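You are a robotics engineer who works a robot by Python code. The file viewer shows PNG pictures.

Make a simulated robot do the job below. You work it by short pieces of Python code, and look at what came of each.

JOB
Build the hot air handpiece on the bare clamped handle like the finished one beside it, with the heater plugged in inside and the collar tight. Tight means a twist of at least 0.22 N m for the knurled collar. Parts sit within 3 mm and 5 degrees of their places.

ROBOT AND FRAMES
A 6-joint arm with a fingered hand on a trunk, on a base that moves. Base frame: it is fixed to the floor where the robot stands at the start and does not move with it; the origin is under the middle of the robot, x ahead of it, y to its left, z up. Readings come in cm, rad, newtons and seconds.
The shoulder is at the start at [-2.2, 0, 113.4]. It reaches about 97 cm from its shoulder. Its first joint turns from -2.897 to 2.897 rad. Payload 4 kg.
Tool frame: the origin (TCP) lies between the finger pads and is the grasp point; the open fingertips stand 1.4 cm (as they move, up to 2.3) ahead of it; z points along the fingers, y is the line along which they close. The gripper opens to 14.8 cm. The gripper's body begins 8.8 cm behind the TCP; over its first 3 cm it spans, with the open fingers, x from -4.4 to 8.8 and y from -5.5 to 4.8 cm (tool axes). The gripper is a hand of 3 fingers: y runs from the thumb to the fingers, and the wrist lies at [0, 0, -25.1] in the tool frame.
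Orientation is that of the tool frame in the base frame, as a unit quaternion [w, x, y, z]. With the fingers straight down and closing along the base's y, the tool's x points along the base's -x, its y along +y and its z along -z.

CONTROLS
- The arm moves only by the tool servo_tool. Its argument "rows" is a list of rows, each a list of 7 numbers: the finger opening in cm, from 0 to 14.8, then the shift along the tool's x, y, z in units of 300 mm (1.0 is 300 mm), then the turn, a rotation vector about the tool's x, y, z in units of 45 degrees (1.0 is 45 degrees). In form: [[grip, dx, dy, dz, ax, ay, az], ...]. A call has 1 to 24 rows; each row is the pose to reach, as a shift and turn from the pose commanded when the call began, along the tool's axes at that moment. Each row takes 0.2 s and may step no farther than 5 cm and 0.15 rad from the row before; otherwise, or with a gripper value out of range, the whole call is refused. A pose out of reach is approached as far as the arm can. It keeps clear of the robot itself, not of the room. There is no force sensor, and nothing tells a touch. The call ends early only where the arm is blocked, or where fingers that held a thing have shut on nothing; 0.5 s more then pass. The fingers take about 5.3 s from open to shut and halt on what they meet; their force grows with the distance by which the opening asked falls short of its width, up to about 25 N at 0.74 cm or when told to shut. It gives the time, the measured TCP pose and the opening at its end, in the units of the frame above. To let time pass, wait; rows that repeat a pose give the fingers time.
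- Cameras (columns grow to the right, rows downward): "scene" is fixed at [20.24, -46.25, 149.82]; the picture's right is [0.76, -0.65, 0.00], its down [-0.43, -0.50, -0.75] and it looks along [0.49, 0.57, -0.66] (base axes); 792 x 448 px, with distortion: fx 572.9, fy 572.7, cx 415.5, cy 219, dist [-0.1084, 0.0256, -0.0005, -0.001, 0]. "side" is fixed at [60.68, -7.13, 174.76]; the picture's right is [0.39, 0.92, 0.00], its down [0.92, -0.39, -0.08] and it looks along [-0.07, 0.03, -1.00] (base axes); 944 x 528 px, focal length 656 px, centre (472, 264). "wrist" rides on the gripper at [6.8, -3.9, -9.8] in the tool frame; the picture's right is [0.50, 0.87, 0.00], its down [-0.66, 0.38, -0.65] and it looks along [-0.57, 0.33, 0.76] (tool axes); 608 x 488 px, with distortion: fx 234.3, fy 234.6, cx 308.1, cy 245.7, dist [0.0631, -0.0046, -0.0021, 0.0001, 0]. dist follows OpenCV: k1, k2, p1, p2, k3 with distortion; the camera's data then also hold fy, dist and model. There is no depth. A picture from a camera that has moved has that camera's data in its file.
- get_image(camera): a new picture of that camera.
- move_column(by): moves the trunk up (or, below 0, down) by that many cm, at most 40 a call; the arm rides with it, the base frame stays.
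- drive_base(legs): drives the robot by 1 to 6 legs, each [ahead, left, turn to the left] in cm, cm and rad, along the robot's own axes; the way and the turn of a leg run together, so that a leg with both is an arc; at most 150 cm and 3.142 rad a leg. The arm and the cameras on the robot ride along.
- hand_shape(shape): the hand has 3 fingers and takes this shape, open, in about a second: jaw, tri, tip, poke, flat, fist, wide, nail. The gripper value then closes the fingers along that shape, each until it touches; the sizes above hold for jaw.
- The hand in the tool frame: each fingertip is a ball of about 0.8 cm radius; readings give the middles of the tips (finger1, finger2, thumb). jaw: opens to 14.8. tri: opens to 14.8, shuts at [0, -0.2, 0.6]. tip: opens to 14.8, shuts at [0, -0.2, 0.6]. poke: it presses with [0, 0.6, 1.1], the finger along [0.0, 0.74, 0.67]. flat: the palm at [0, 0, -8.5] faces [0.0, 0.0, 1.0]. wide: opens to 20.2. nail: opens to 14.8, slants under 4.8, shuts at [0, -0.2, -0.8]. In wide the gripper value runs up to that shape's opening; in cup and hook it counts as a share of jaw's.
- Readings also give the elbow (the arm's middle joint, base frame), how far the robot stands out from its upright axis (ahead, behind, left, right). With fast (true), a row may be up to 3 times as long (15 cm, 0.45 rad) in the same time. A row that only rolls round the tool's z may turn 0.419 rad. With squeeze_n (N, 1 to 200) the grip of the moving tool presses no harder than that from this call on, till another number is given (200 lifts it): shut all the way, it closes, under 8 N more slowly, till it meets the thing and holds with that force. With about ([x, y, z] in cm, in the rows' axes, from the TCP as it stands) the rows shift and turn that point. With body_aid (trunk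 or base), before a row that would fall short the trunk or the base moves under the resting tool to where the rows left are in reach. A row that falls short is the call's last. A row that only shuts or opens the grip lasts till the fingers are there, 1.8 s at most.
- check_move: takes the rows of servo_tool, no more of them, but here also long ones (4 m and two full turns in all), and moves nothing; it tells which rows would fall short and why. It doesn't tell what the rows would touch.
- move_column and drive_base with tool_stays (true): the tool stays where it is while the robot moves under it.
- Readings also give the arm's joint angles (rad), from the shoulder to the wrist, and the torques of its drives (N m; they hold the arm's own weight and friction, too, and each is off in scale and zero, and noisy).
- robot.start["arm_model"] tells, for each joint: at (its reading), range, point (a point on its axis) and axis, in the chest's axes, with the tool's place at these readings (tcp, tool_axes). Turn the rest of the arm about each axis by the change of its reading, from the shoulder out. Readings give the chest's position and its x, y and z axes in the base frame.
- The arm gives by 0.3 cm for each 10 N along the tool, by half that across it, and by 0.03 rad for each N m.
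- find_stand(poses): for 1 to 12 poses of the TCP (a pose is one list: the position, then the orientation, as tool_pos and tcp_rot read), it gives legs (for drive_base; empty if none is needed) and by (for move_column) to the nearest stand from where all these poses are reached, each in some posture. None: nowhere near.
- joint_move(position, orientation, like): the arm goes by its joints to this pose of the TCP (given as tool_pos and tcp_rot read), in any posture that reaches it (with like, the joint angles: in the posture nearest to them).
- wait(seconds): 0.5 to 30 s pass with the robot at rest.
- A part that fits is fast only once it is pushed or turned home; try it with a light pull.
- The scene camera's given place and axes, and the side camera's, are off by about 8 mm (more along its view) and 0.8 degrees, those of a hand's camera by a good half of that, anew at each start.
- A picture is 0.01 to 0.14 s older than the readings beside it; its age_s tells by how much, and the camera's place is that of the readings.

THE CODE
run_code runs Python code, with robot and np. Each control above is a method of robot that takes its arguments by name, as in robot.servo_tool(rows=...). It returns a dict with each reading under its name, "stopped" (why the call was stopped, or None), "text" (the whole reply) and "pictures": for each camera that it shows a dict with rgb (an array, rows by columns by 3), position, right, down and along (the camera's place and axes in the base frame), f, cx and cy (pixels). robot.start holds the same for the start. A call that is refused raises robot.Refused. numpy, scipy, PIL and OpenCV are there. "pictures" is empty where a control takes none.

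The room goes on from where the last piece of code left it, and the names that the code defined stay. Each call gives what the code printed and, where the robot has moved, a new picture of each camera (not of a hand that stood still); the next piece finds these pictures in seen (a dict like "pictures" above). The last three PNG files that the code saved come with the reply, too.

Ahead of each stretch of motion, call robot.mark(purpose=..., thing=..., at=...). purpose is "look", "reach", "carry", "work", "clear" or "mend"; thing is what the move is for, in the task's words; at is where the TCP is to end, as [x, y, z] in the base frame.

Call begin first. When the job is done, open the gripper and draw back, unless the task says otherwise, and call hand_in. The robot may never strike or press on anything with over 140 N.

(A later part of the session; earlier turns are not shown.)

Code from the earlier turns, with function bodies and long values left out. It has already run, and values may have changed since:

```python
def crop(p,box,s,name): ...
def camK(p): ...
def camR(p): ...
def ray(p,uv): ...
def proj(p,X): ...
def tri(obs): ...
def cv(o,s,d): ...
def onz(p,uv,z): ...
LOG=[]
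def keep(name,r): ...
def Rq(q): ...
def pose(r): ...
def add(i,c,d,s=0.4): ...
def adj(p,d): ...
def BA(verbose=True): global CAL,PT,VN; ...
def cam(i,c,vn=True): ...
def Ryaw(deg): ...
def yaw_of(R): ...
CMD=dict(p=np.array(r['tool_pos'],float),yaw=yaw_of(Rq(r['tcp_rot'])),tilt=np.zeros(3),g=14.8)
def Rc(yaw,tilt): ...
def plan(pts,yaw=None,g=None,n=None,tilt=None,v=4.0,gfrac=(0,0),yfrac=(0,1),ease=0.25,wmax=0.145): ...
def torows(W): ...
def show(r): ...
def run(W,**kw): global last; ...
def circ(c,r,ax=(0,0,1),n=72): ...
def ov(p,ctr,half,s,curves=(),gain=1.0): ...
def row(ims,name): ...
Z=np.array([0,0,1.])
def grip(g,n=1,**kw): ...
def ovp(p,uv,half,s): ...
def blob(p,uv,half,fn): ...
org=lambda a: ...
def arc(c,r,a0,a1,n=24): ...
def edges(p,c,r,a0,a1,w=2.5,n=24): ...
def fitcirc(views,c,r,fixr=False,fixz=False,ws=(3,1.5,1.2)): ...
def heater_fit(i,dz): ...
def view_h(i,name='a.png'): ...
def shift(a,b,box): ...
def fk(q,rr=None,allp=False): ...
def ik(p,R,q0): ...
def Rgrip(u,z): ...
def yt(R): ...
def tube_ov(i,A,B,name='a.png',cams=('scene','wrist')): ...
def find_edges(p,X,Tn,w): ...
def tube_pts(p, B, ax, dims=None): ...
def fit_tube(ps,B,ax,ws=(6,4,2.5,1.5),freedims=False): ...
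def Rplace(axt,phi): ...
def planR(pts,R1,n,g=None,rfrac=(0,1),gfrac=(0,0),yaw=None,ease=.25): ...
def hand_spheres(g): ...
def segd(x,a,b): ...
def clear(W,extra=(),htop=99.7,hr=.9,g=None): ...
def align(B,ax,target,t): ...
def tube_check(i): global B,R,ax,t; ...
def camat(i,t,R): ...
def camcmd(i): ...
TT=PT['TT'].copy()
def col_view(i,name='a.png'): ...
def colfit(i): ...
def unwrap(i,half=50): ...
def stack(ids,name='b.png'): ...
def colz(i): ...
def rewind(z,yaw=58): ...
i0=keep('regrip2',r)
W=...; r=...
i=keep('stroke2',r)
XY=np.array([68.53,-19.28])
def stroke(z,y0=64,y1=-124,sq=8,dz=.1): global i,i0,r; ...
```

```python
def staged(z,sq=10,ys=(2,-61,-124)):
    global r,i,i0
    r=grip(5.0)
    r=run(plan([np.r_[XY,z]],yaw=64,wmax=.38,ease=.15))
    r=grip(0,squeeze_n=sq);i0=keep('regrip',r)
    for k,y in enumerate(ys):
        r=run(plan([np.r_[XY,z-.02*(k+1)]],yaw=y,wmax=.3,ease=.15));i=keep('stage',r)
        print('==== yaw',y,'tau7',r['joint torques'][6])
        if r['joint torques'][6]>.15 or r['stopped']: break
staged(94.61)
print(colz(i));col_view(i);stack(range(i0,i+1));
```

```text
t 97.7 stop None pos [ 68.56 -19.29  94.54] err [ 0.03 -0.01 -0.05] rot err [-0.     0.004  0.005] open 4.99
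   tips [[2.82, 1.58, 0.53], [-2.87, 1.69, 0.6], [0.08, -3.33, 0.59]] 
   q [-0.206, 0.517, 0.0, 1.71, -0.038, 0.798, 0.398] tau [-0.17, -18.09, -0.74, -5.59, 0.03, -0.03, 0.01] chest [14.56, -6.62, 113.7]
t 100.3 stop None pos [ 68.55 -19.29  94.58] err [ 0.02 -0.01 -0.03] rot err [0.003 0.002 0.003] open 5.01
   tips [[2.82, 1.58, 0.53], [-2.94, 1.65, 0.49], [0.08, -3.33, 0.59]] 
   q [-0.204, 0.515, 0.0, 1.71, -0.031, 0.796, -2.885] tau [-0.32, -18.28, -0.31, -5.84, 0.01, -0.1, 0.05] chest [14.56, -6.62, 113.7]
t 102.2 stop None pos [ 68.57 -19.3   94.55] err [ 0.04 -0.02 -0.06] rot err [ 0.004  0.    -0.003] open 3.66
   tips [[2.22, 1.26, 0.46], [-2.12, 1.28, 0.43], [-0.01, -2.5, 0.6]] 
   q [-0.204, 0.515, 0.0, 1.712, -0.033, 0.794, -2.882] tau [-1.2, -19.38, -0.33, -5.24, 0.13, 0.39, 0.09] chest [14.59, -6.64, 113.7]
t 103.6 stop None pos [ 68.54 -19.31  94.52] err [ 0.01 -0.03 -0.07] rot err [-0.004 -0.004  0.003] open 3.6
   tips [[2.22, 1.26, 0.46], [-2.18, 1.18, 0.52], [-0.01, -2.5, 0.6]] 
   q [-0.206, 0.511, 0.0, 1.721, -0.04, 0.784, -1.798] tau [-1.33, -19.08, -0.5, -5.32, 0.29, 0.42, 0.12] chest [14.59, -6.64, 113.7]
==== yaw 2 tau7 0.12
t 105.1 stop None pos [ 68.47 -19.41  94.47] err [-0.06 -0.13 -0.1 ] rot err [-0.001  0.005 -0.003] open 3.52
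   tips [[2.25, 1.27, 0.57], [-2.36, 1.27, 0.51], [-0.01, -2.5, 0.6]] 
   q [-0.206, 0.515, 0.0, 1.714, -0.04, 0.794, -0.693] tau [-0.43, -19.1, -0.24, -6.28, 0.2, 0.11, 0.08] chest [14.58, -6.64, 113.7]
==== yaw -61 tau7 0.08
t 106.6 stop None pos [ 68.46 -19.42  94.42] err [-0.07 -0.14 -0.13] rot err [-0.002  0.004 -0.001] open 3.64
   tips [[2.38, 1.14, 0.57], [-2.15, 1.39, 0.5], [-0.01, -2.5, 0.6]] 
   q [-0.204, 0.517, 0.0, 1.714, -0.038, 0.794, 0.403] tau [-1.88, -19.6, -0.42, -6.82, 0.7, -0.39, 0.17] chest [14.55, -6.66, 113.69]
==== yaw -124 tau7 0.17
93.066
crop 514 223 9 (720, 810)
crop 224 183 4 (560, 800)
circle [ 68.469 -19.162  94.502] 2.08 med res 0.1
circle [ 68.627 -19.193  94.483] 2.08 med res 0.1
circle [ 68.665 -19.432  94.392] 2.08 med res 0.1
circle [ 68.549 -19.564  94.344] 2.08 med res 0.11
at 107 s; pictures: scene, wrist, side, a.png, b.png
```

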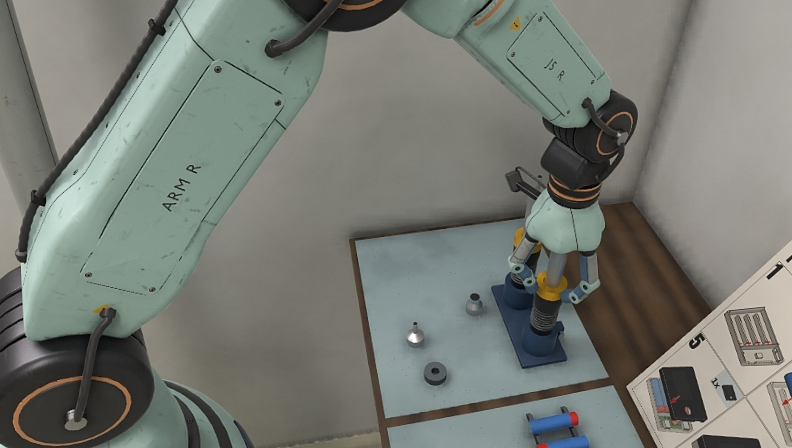

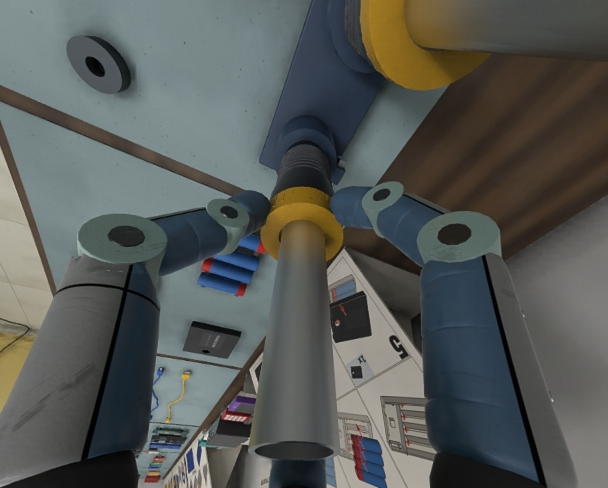

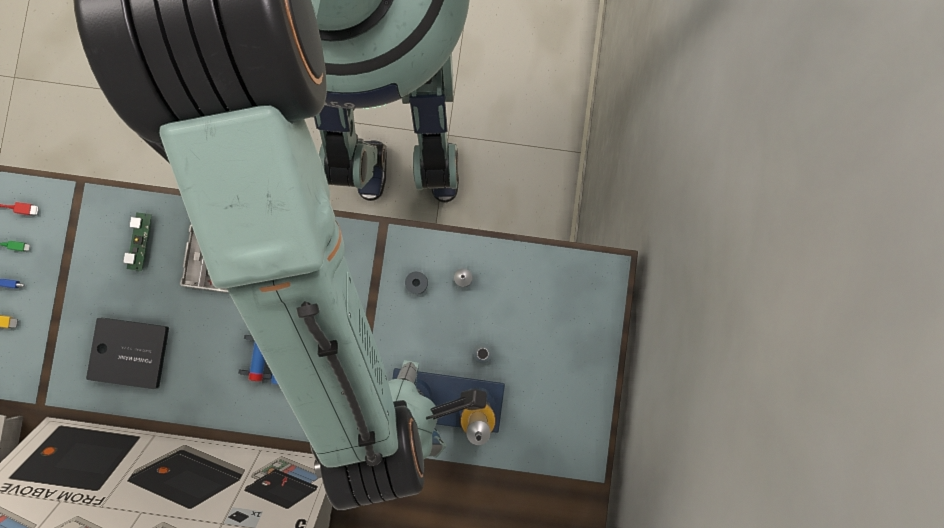

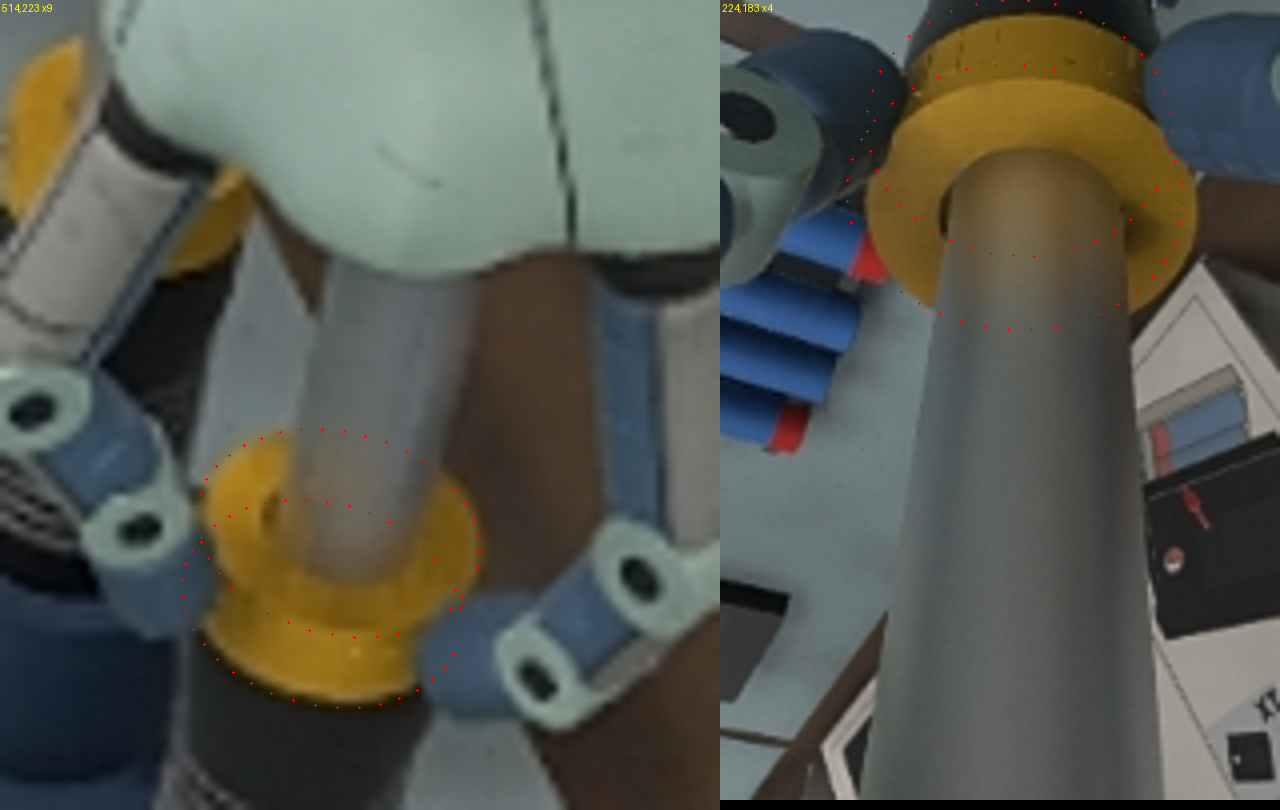

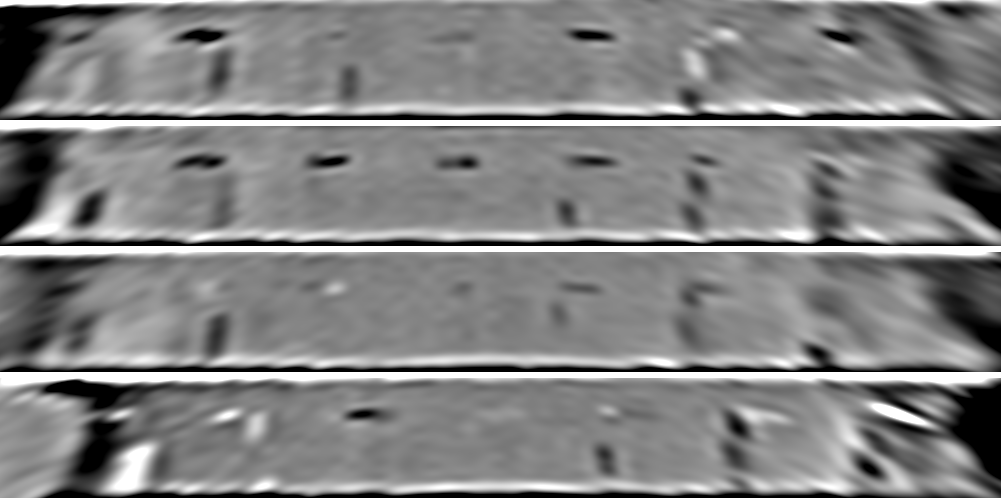

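```python
XY=np.array([68.52,-19.31])
r=grip(5.0)
r=run(plan([np.r_[XY,94.55]],yaw=10,wmax=.38,ease=.15))
r=grip(0,squeeze_n=20);i0=keep('regrip',r)
y=10;step=20
while y>-120:
    y=max(-124,y-step)
    r=run(plan([np.r_[XY,94.52]],yaw=y,wmax=.14,ease=.15));i=keep('tighten',r)
    tq=r['joint torques'][6]-.04;print('==== yaw',y,'torque',round(tq,2))
    if tq>.33 or r['stopped'] or i-i0>=5: break
    step=10 if tq>.17 else 20
col_view(i);stack(range(i0,i+1));
```

```text
t 107.6 stop None pos [ 68.58 -19.22  94.67] err [0.05 0.06 0.12] rot err [-0.001  0.002  0.001] open 4.95
   tips [[2.86, 1.55, 0.61], [-2.9, 1.71, 0.64], [-0.01, -3.23, 0.51]] 
   q [-0.206, 0.515, 0.0, 1.712, -0.037, 0.794, 0.403] tau [-0.12, -18.06, -0.64, -5.49, -0.02, -0.07, 0.02] chest [14.56, -6.62, 113.7]
t 109.6 stop None pos [ 68.45 -19.27  94.64] err [-0.07  0.04  0.09] rot err [ 0.004  0.002 -0.002] open 4.95
   tips [[2.81, 1.6, 0.58], [-2.85, 1.62, 0.62], [-0.01, -3.23, 0.51]] 
   q [-0.202, 0.513, 0.0, 1.717, -0.03, 0.792, -1.943] tau [-0.33, -17.8, -0.62, -5.82, -0.01, -0.08, 0.06] chest [14.56, -6.62, 113.7]
t 110.8 stop None pos [ 68.42 -19.28  94.4 ] err [-0.1   0.03 -0.15] rot err [ 0.004  0.002 -0.002] open 3.44
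   tips [[2.1, 1.18, 0.51], [-2.16, 1.3, 0.49], [-0.05, -2.54, 0.61]] 
   q [-0.202, 0.515, 0.0, 1.717, -0.031, 0.791, -1.941] tau [-1.5, -18.59, -0.47, -5.97, 0.27, 0.04, 0.06] chest [14.56, -6.64, 113.7]
t 111.9 stop None pos [ 68.58 -19.35  94.56] err [ 0.06 -0.04  0.04] rot err [-0.002  0.     0.008] open 3.39
   tips [[2.28, 0.89, 0.54], [-1.9, 1.41, 0.51], [-0.05, -2.54, 0.61]] 
   q [-0.206, 0.515, 0.0, 1.716, -0.038, 0.789, -1.595] tau [-1.03, -17.91, -0.45, -4.94, 0.58, 0.61, 0.33] chest [14.58, -6.65, 113.7]
==== yaw -10 torque 0.29
t 112.8 stop None pos [ 68.55 -19.35  94.55] err [ 0.03 -0.04  0.03] rot err [-0.008 -0.001  0.014] open 3.41
   tips [[2.28, 0.89, 0.54], [-1.9, 1.41, 0.51], [-0.05, -2.54, 0.61]] 
   q [-0.208, 0.517, 0.0, 1.714, -0.044, 0.789, -1.421] tau [-0.91, -17.98, -0.48, -4.91, 0.77, 0.35, 0.57] chest [14.57, -6.65, 113.7]
==== yaw -20 torque 0.53
crop 514 223 9 (720, 810)
crop 226 181 4 (560, 800)
circle [ 68.58  -19.128  94.322] 2.08 med res 0.1
circle [ 68.626 -19.247  94.499] 2.08 med res 0.1
circle [ 68.632 -19.277  94.489] 2.08 med res 0.1
at 113 s; pictures: scene, wrist, side, a.png, b.png
```

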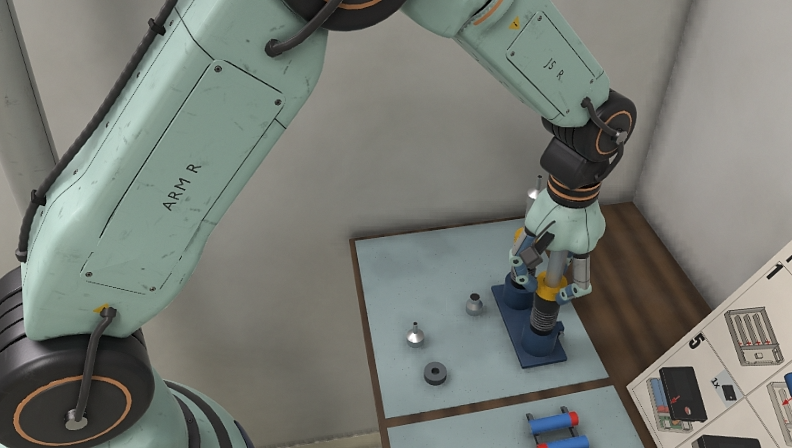

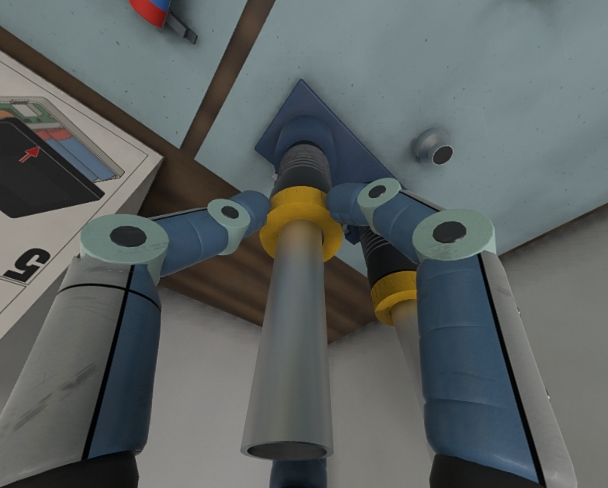

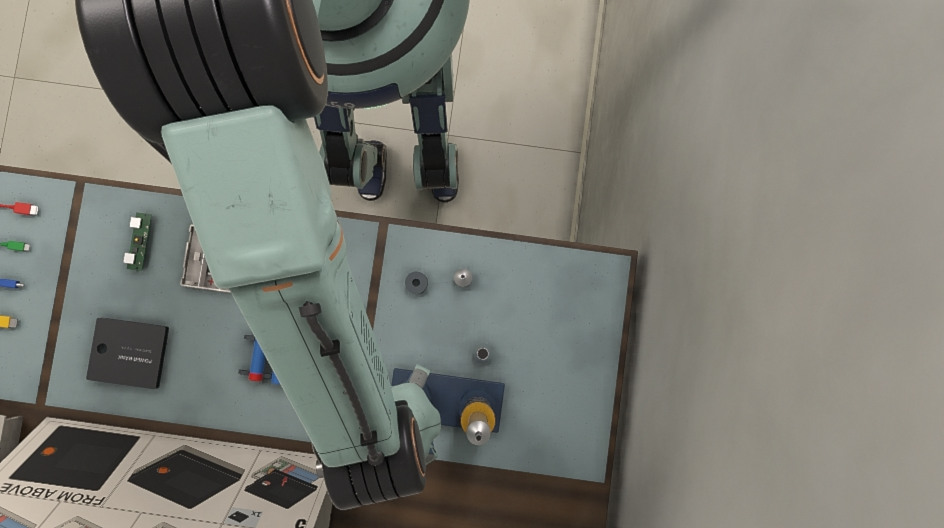

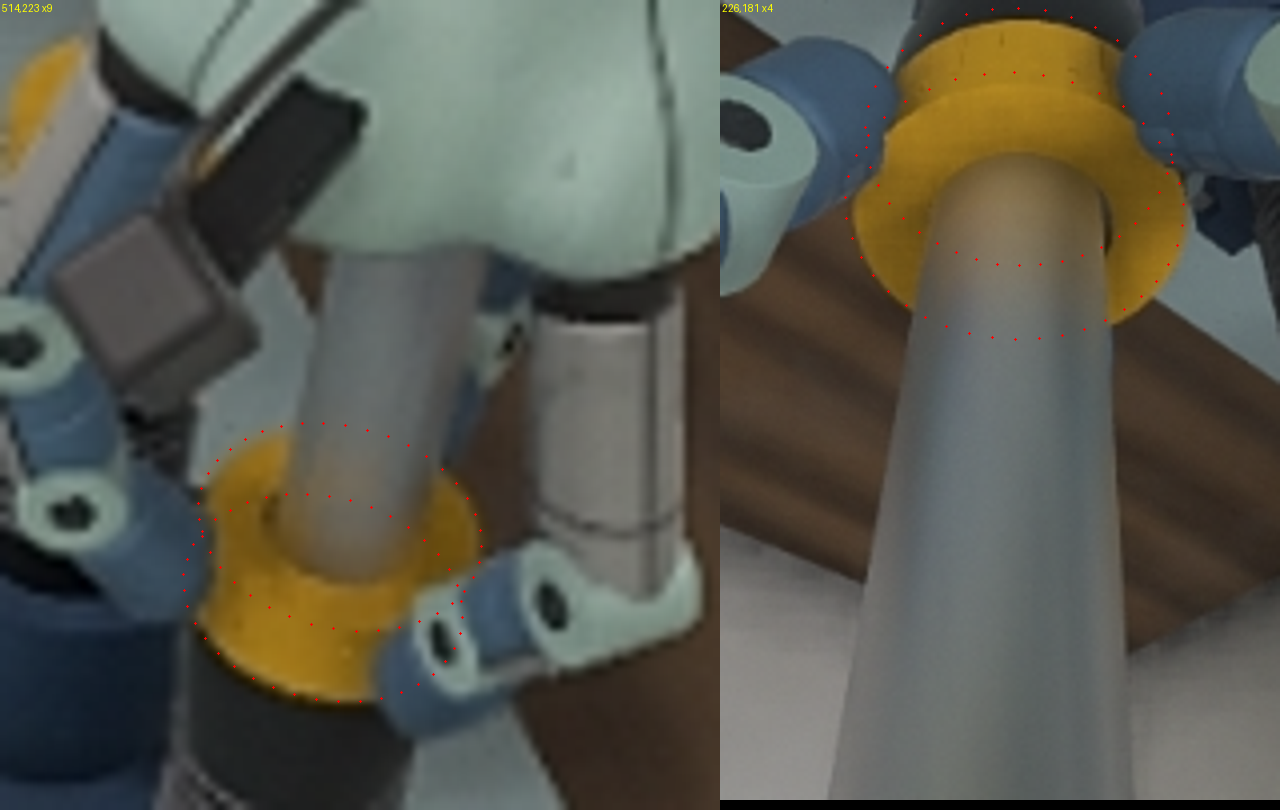

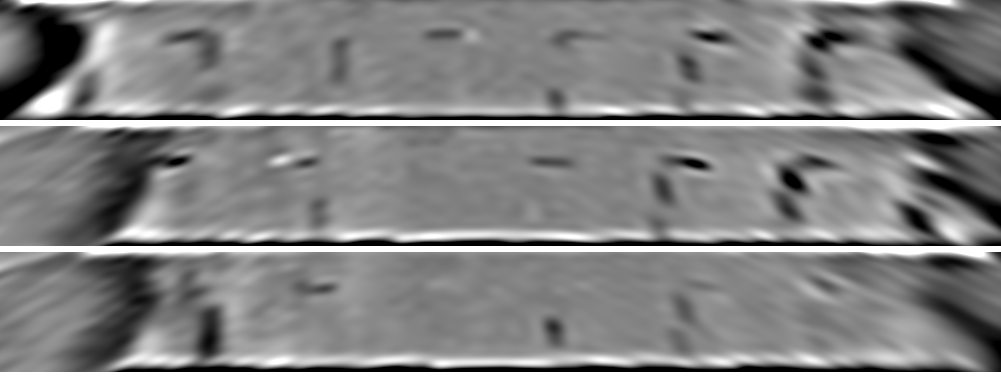

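```python
N=PT['noz'].copy()
robot.mark(purpose='clear',thing='knurled collar',at=[68.5,-19.3,104.5])
r=grip(5.0);keep('collar released',r)
W=plan([np.r_[XY,99],np.r_[XY,102.5]+[-.1,.1,0],[66.8,-17.6,105.3],[61,-11.8,102],[56.3,-7,93],np.r_[N[:2],87.5]],yaw=-110,g=4.0,n=17,yfrac=(.3,1),gfrac=(.5,.7),wmax=.149)
c=clear(W,htop=101.4,hr=1.1);print(len(W),c[:,3:].min(0));print(robot.check_move(rows=torows(W))['text'])
assert c[:,3].min()>.6 and c[:,4].min()>.7
robot.mark(purpose='reach',thing='narrow nozzle',at=[float(N[0]),float(N[1]),81.8])
r=run(W);i=keep('above nozzle',r)
def noz_c(N): return [circ(N,.33,n=16),circ(N-1.7*Z,.33,n=16),circ(N-2.7*Z,1.25,n=30),circ(N-4.2*Z,1.25,n=30)]
row([ov(cam(i,'scene'),N-2*Z,(25,30),10,noz_c(N)),ov(cam(i,'wrist'),N-2*Z,(35,50),7,noz_c(N)),ov(cam(21,'wrist'),PT['mtip']-2*Z,(35,50),7,noz_c(PT['mtip']))],'a.png')
row([ov(cam(26,'wrist'),PT['mtip']-2*Z,(35,50),7,noz_c(PT['mtip'])),ov(cam(17,'wrist'),N-2*Z,(55,45),7,noz_c(N))],'b.png')
print(colz(i))
```

```text
t 113.9 stop None pos [ 68.5  -19.23  94.45] err [-0.02  0.08 -0.07] rot err [-0.004 -0.001 -0.001] open 5.19
   tips [[2.91, 1.54, 0.68], [-2.75, 1.7, 0.41], [-0.01, -3.28, 0.47]] 
   q [-0.208, 0.515, 0.0, 1.717, -0.042, 0.789, -1.407] tau [-0.27, -18.04, -0.44, -5.45, -0.01, -0.07, 0.05] chest [14.56, -6.62, 113.7]
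21 [ 3.367 -1.441 17.909  5.85 ]
every row is in reach
fingertips at the last pose, as now bent (base frame): [[58.2, -4.3, 86.9], [56.3, -9.7, 87.0], [52.6, -5.3, 87.0]]
Traceback (most recent call last):
  File "code52", line 7, in <module>
    assert c[:,3].min()>.6 and c[:,4].min()>.7
           ^^^^^^^^^^^^^^^^^^^^^^^^^^^^^^^^^^^
AssertionError
at 114 s; pictures: scene, wrist, side
```

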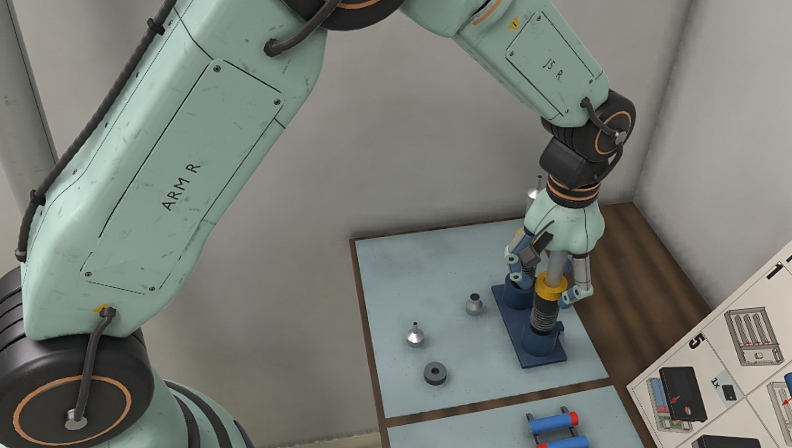

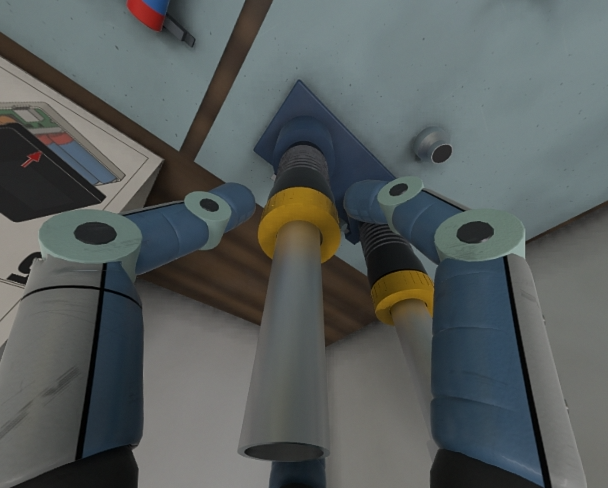

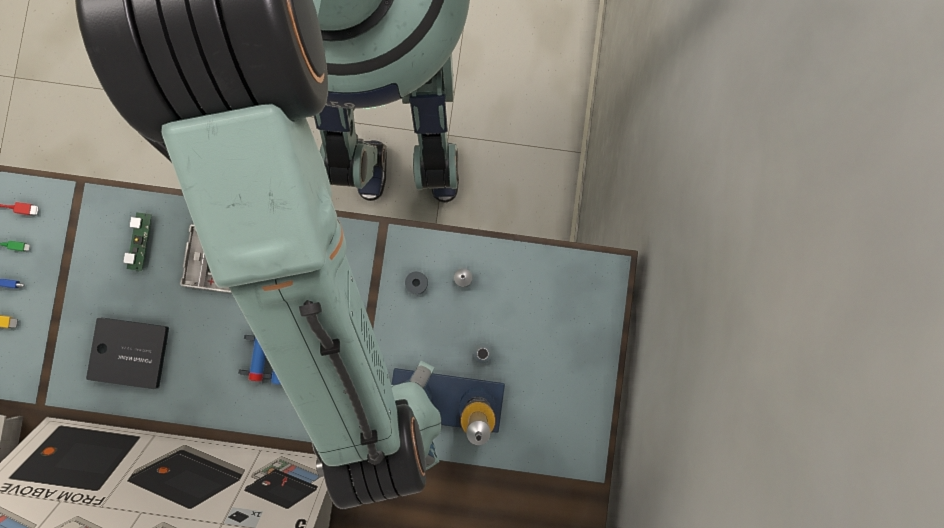

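```python
print(c.round(1))
assert c[:,3].min()>.6 and c[3:,4].min()>.7
robot.mark(purpose='reach',thing='narrow nozzle',at=[float(N[0]),float(N[1]),81.8])
r=run(W);i=keep('above nozzle',r)
def noz_c(N): return [circ(N,.33,n=16),circ(N-1.7*Z,.33,n=16),circ(N-2.7*Z,1.25,n=30),circ(N-4.2*Z,1.25,n=30)]
row([ov(cam(i,'scene'),N-2*Z,(25,30),10,noz_c(N)),ov(cam(i,'wrist'),N-2*Z,(35,50),7,noz_c(N)),ov(cam(21,'wrist'),PT['mtip']-2*Z,(35,50),7,noz_c(PT['mtip']))],'a.png')
row([ov(cam(26,'wrist'),PT['mtip']-2*Z,(35,50),7,noz_c(PT['mtip'])),ov(cam(17,'wrist'),N-2*Z,(55,45),7,noz_c(N))],'b.png')
print(colz(i))
```

```text
[[ 68.5 -19.3  94.8   3.4  -1.4  24.5  13.1]
 [ 68.5 -19.3  95.4   3.7  -0.8  24.5  13.8]
 [ 68.5 -19.3  96.6   4.    0.4  24.5  14.9]
 [ 68.5 -19.3  98.2   4.5   1.1  24.5  16.5]
 [ 68.5 -19.3 100.2   4.5   1.1  24.5  18.6]
 [ 68.4 -19.2 102.6   4.6   1.1  24.4  20.9]
 [ 67.5 -18.3 104.8   4.6   1.8  24.1  23.2]
 [ 66.1 -16.9 105.2   4.1   2.2  23.6  23.6]
 [ 64.5 -15.3 104.6   3.6   2.7  23.1  22.9]
 [ 62.8 -13.6 103.5   3.8   3.9  22.5  21.9]
 [ 61.3 -12.1 102.3   4.5   4.8  22.   20.6]
 [ 60.1 -10.9 101.    5.5   5.1  21.5  19.3]
 [ 58.8  -9.6  99.3   6.9   6.   20.9  17.6]
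 [ 57.7  -8.5  97.3   8.5   7.4  20.2  15.6]
 [ 56.9  -7.6  95.2   9.7   8.6  19.6  13.5]
 [ 56.3  -7.   93.   10.3   9.5  19.3  11.4]
 [ 56.   -6.7  91.1  11.1  10.2  19.2   9.5]
 [ 55.8  -6.6  89.6  11.5  10.8  18.9   7.9]
 [ 55.8  -6.5  88.4  11.6  11.3  18.3   6.8]
 [ 55.8  -6.5  87.7  11.5  11.5  18.    6.1]
 [ 55.8  -6.5  87.5  11.4  11.6  17.9   5.9]]
t 118.6 stop None pos [55.78 -6.34 87.57] err [0.022 0.128 0.07 ] rot err [0.002 0.001 0.001] open 3.92
   tips [[2.39, 1.4, 0.63], [-2.4, 1.37, 0.63], [0.01, -2.77, 0.59]] 
   q [-0.459, 0.429, 0.0, 2.234, -0.148, 0.37, 0.524] tau [-0.76, -14.44, -0.72, -3.3, -0.02, -0.11, 0.02] chest [14.56, -6.62, 113.7]
crop 389 301 10 (500, 600)
crop 267 141 7 (490, 700)
crop 206 46 7 (490, 700)
crop 208 277 7 (490, 700)
crop -3 82 7 (770, 630)
93.075
at 119 s; pictures: scene, wrist, side, a.png, b.png
```

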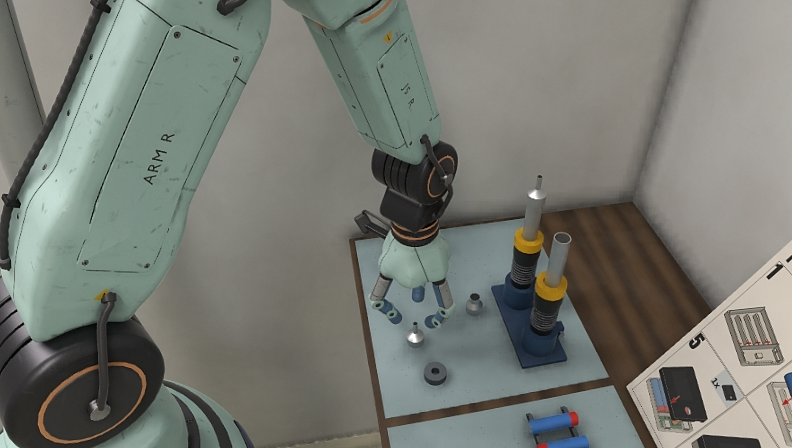

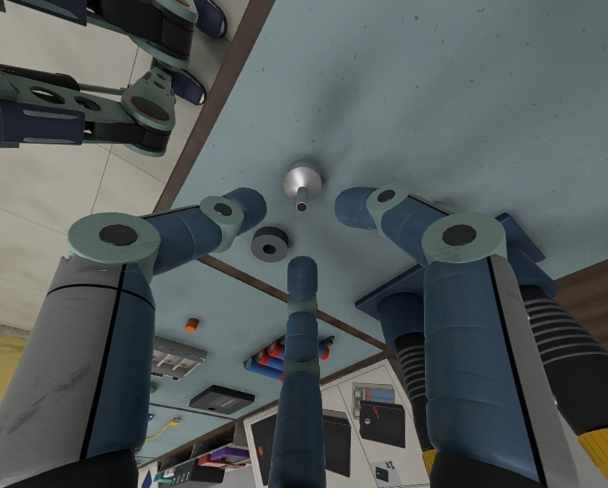

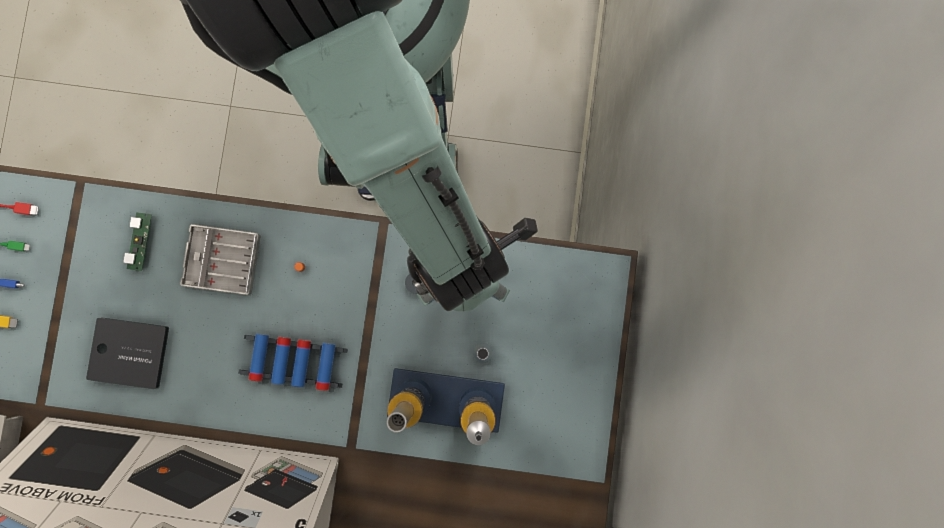

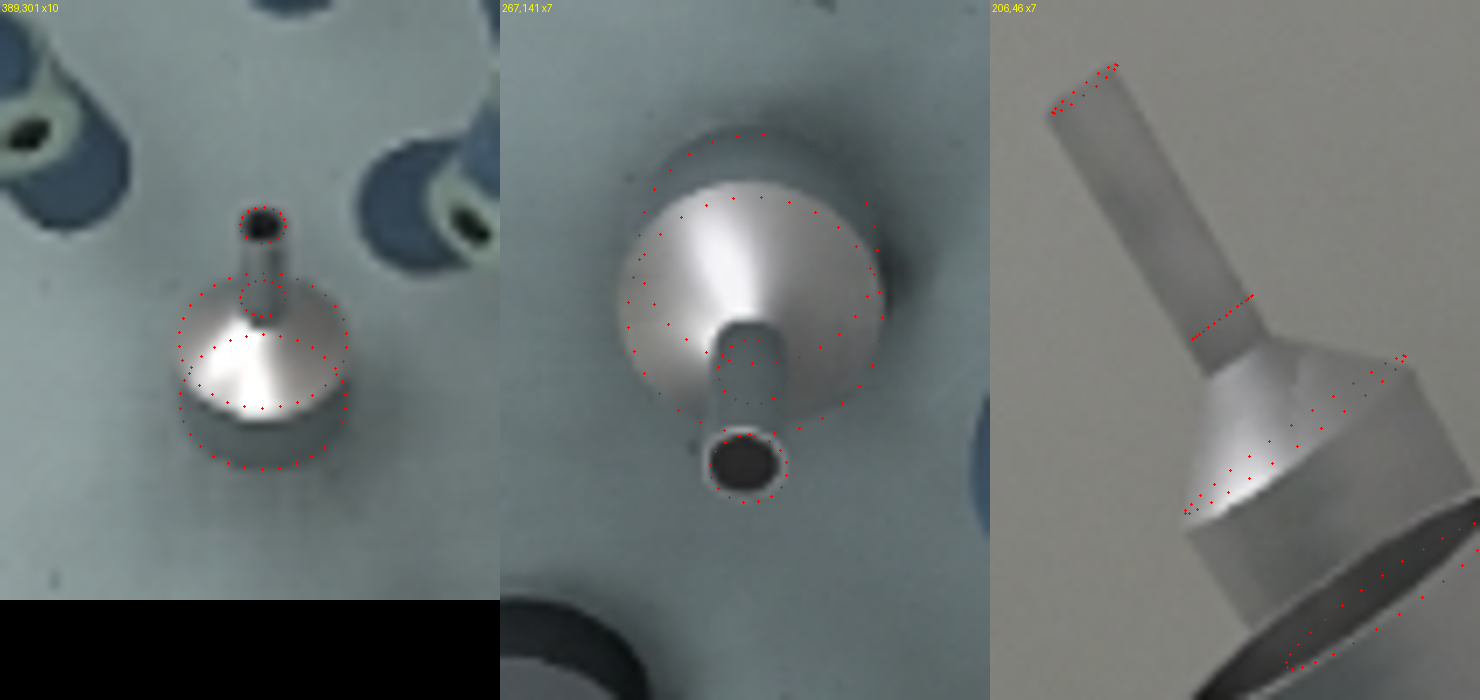

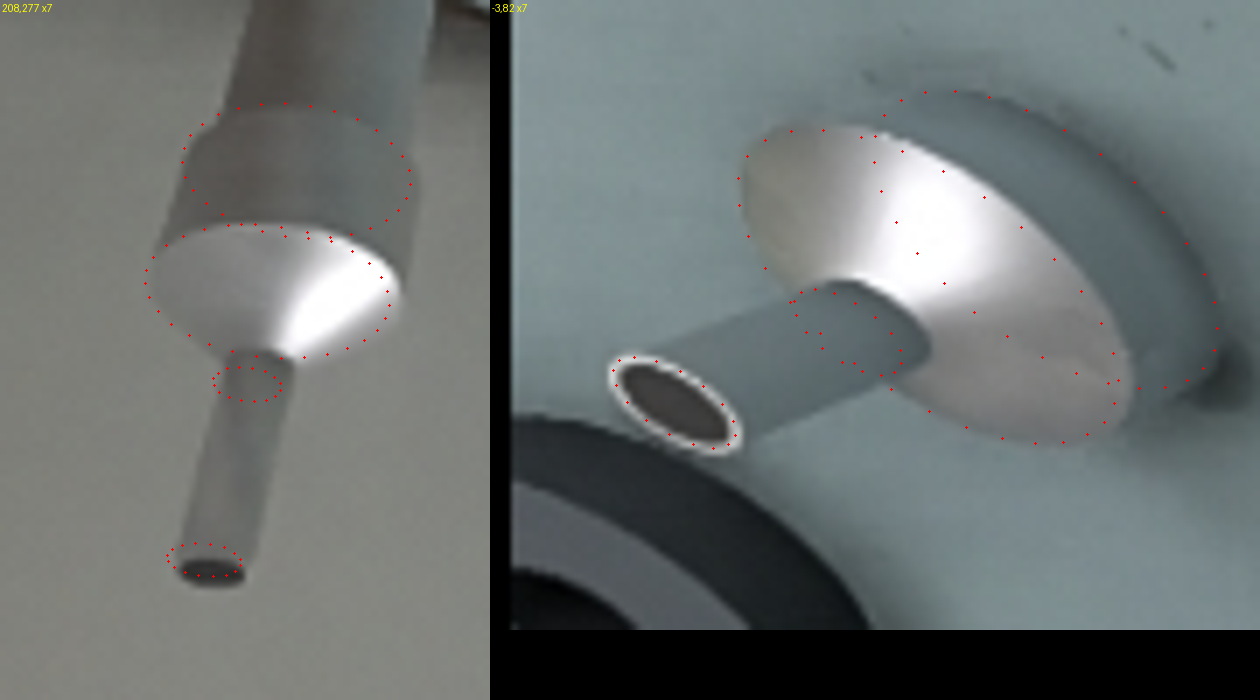

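```python
def noz_c(N): return [circ(N,.35,n=16),circ(N-2.0*Z,.35,n=16),circ(N-2.85*Z,1.3,n=30),circ(N-4.2*Z,1.3,n=30)]
c2,_=fitcirc([(camcmd(i),0,345)],N,.3,fixz=True,ws=(3,1.5,1))
r=run(plan([np.r_[(N[:2]+c2[:2])/2,81.74]],n=6,g=3.5,gfrac=(.3,.6)));i=keep('at nozzle',r)
c2,_=fitcirc([(camcmd(i),0,345)],N,.3,fixz=True,ws=(3,1.5,1))
row([ov(cam(i,'scene'),N-2*Z,(35,35),10,noz_c(N)),ov(camcmd(i),N-2*Z,(70,60),6,noz_c(np.r_[CMD['p'][:2],N[2]]))],'a.png')
```

```text
circle [55.798 -6.604 84.457] 0.288 med res 0.08
t 120.3 stop None pos [55.8  -6.61 81.8 ] err [ 0.022 -0.074  0.06 ] rot err [0.002 0.001 0.001] open 3.52
   tips [[2.21, 1.3, 0.55], [-2.2, 1.32, 0.61], [0.01, -2.58, 0.59]] 
   q [-0.445, 0.585, 0.0, 2.215, -0.225, 0.236, 0.59] tau [-1.15, -15.85, -0.34, -2.27, -0.08, -0.11, 0.09] chest [14.56, -6.62, 113.7]
circle [55.733 -6.5   84.457] 0.295 med res 0.09
crop 379 296 10 (700, 700)
crop 228 185 6 (840, 720)
at 120 s; pictures: scene, wrist, side, a.png
```

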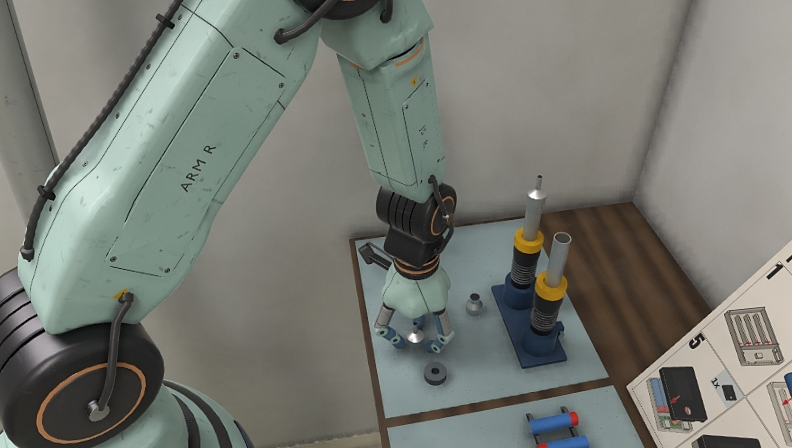

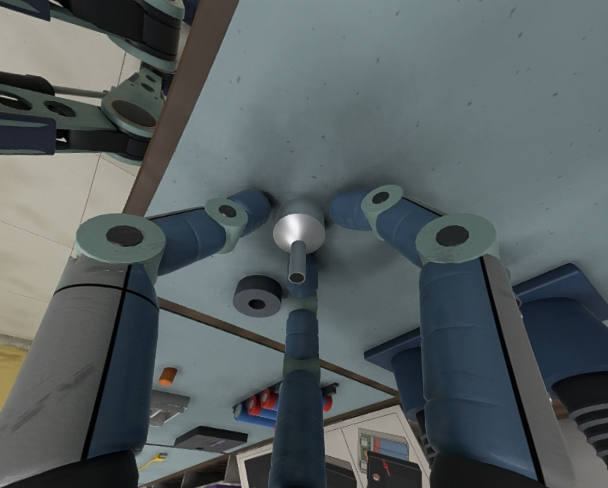

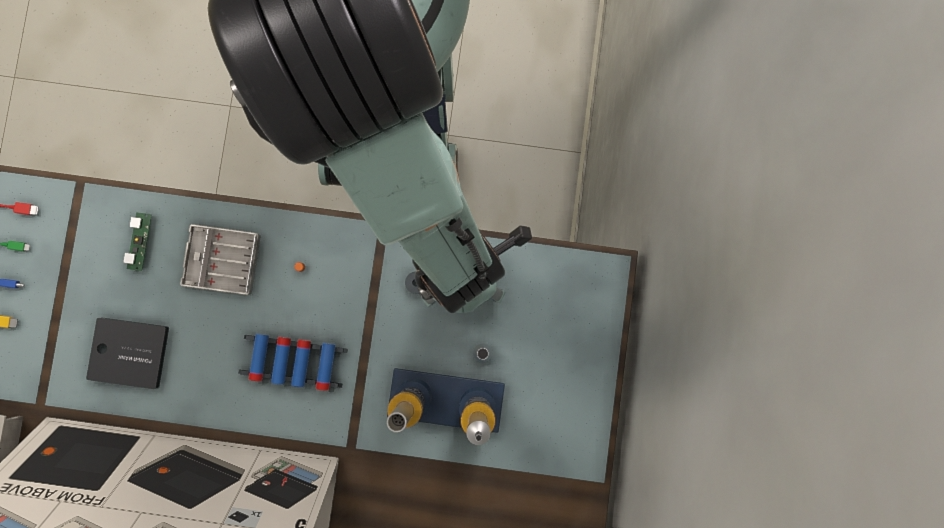

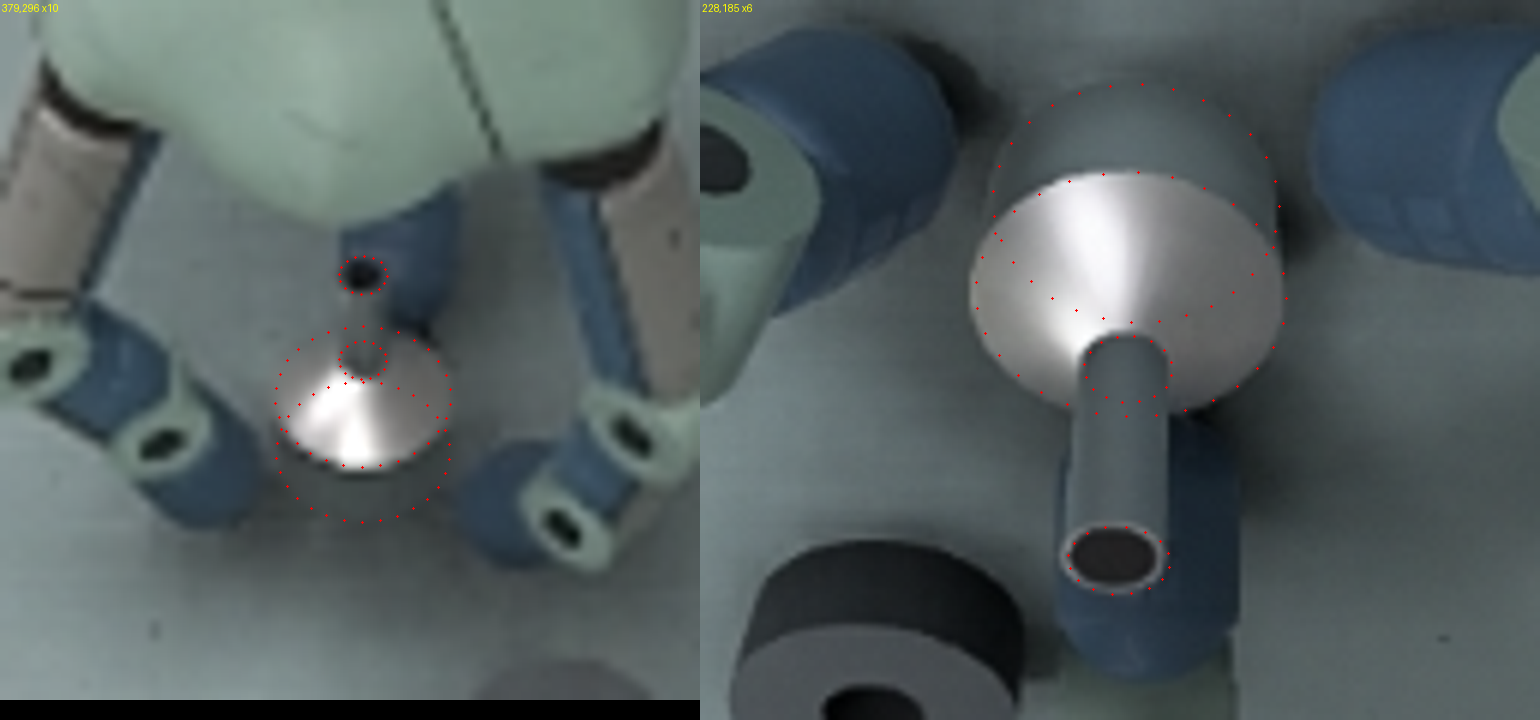

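```python
r=grip(0,squeeze_n=14);i=keep('nozzle gripped',r)
row([ov(cam(i,'scene'),N-2*Z,(35,35),10,noz_c(N)),ov(camcmd(i),N-2*Z,(70,60),6,noz_c(np.r_[CMD['p'][:2],N[2]]))],'a.png')
```

```text
t 121.4 stop None pos [55.79 -6.61 81.81] err [ 0.012 -0.074  0.07 ] rot err [0.002 0.001 0.001] open 2.3
   tips [[1.6, 0.97, 0.52], [-1.54, 0.79, 0.55], [-0.01, -1.86, 0.61]] 
   q [-0.447, 0.585, 0.0, 2.215, -0.225, 0.236, 0.59] tau [-0.62, -15.75, -0.76, -2.7, -0.02, -0.04, 0.09] chest [14.56, -6.62, 113.7]
crop 379 296 10 (700, 700)
crop 228 185 6 (840, 720)
at 121 s; pictures: scene, wrist, side, a.png
```

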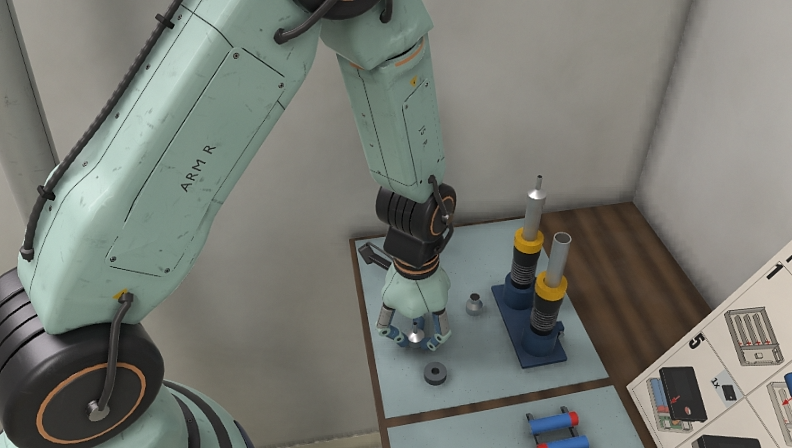

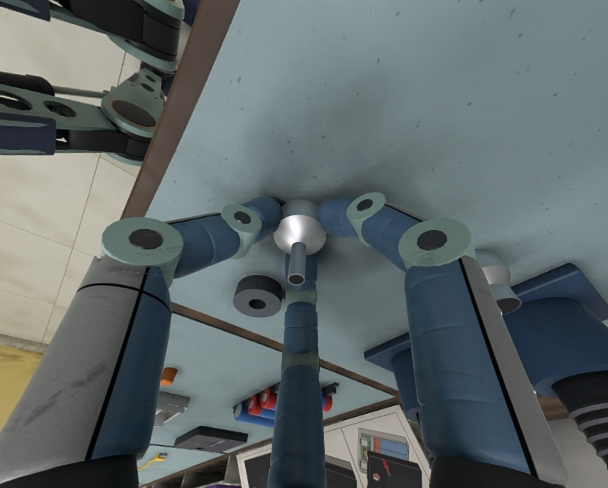

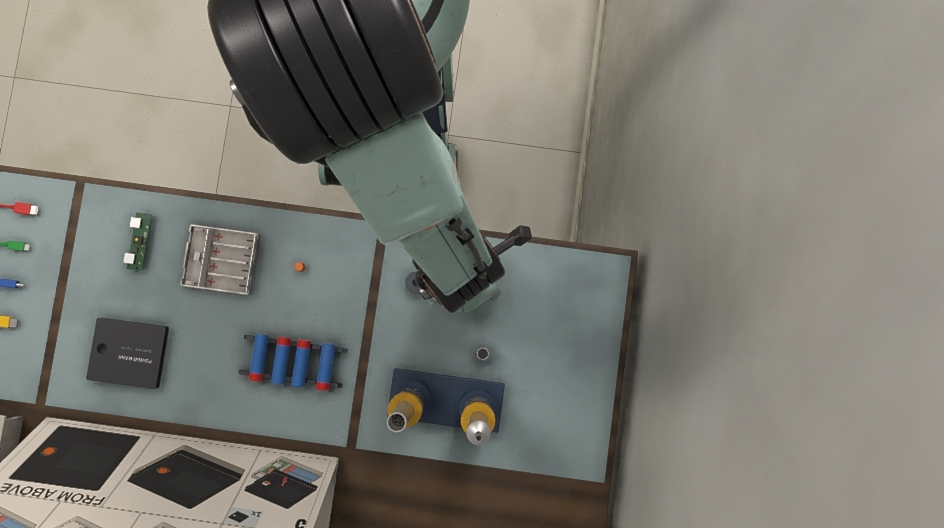

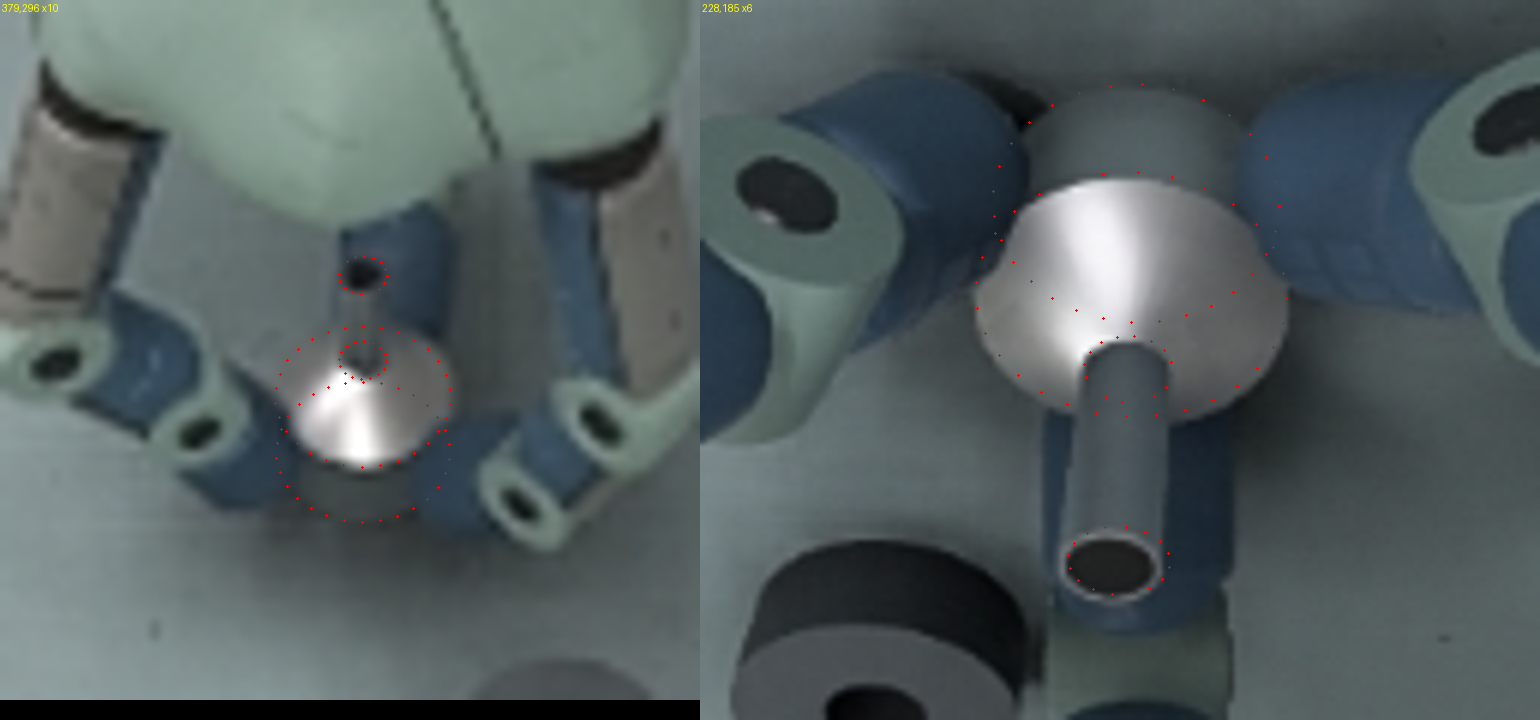

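```python
ig=i
TT2,_=fitcirc([(cam(i,'scene'),0,345),(cam(i,'side'),0,345)],TT,.9,fixz=True,ws=(1,.8,.8))
W=plan([CMD['p']+[.2,-.2,6],[58.3,-10.3,99],[63,-15.5,107],np.r_[TT2[:2]+[-.03,.03],107.3]],n=15)
c=clear(W,[(Z*.8,1.5)],htop=101.4,hr=1.1,g=2.5);print(len(W),c[:,3:].min(0));print(robot.check_move(rows=torows(W))['text'])
assert c[:,3].min()>1.5 and c[:,4].min()>1.5
robot.mark(purpose='carry',thing='narrow nozzle',at=[float(TT2[0]),float(TT2[1]),102.6])
r=run(W);i=keep('nozzle over tube',r)
t,R=pose(r);sc,wr=cam(i,'scene'),cam(i,'wrist')
tt,_=fitcirc([(sc,0,345),(wr,0,200)],TT2,.91,fixr=True,ws=(2,1,1))
nt,_=fitcirc([(sc,0,345),(wr,0,345)],t+Z*2.7,.29,fixr=True,ws=(3,1.5,1))
cs=noz_c(nt)+[circ(tt,1.085,n=30)]
row([ov(sc,t-1.5*Z,(35,35),11,cs),ov(wr,t-1*Z,(60,70),6,cs)],'a.png')
```

```text
circle [ 68.643 -19.381 102.395] 0.899 med res 0.09
15 [ 4.785  2.501 17.957 -0.113]
every row is in reach
fingertips at the last pose, as now bent (base frame): [[70.0, -18.1, 106.8], [68.8, -21.0, 106.8], [66.8, -18.7, 106.7]]
t 124.9 stop None pos [ 68.49 -19.29 107.29] err [-0.123  0.061 -0.01 ] rot err [0.002 0.001 0.001] open 2.31
   tips [[1.6, 0.97, 0.52], [-1.47, 0.79, 0.59], [0.0, -1.96, 0.51]] 
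   q [-0.209, 0.346, 0.0, 1.588, -0.028, 1.089, 0.148] tau [-0.11, -16.71, -0.72, -6.64, -0.05, -0.11, 0.09] chest [14.55, -6.62, 113.7]
circle [ 68.583 -19.405 102.471] 0.91 med res 0.1
circle [ 68.472 -19.32  110.087] 0.29 med res 0.18
crop 530 181 11 (770, 770)
crop 240 154 6 (720, 840)
at 125 s; pictures: scene, wrist, side, a.png
```

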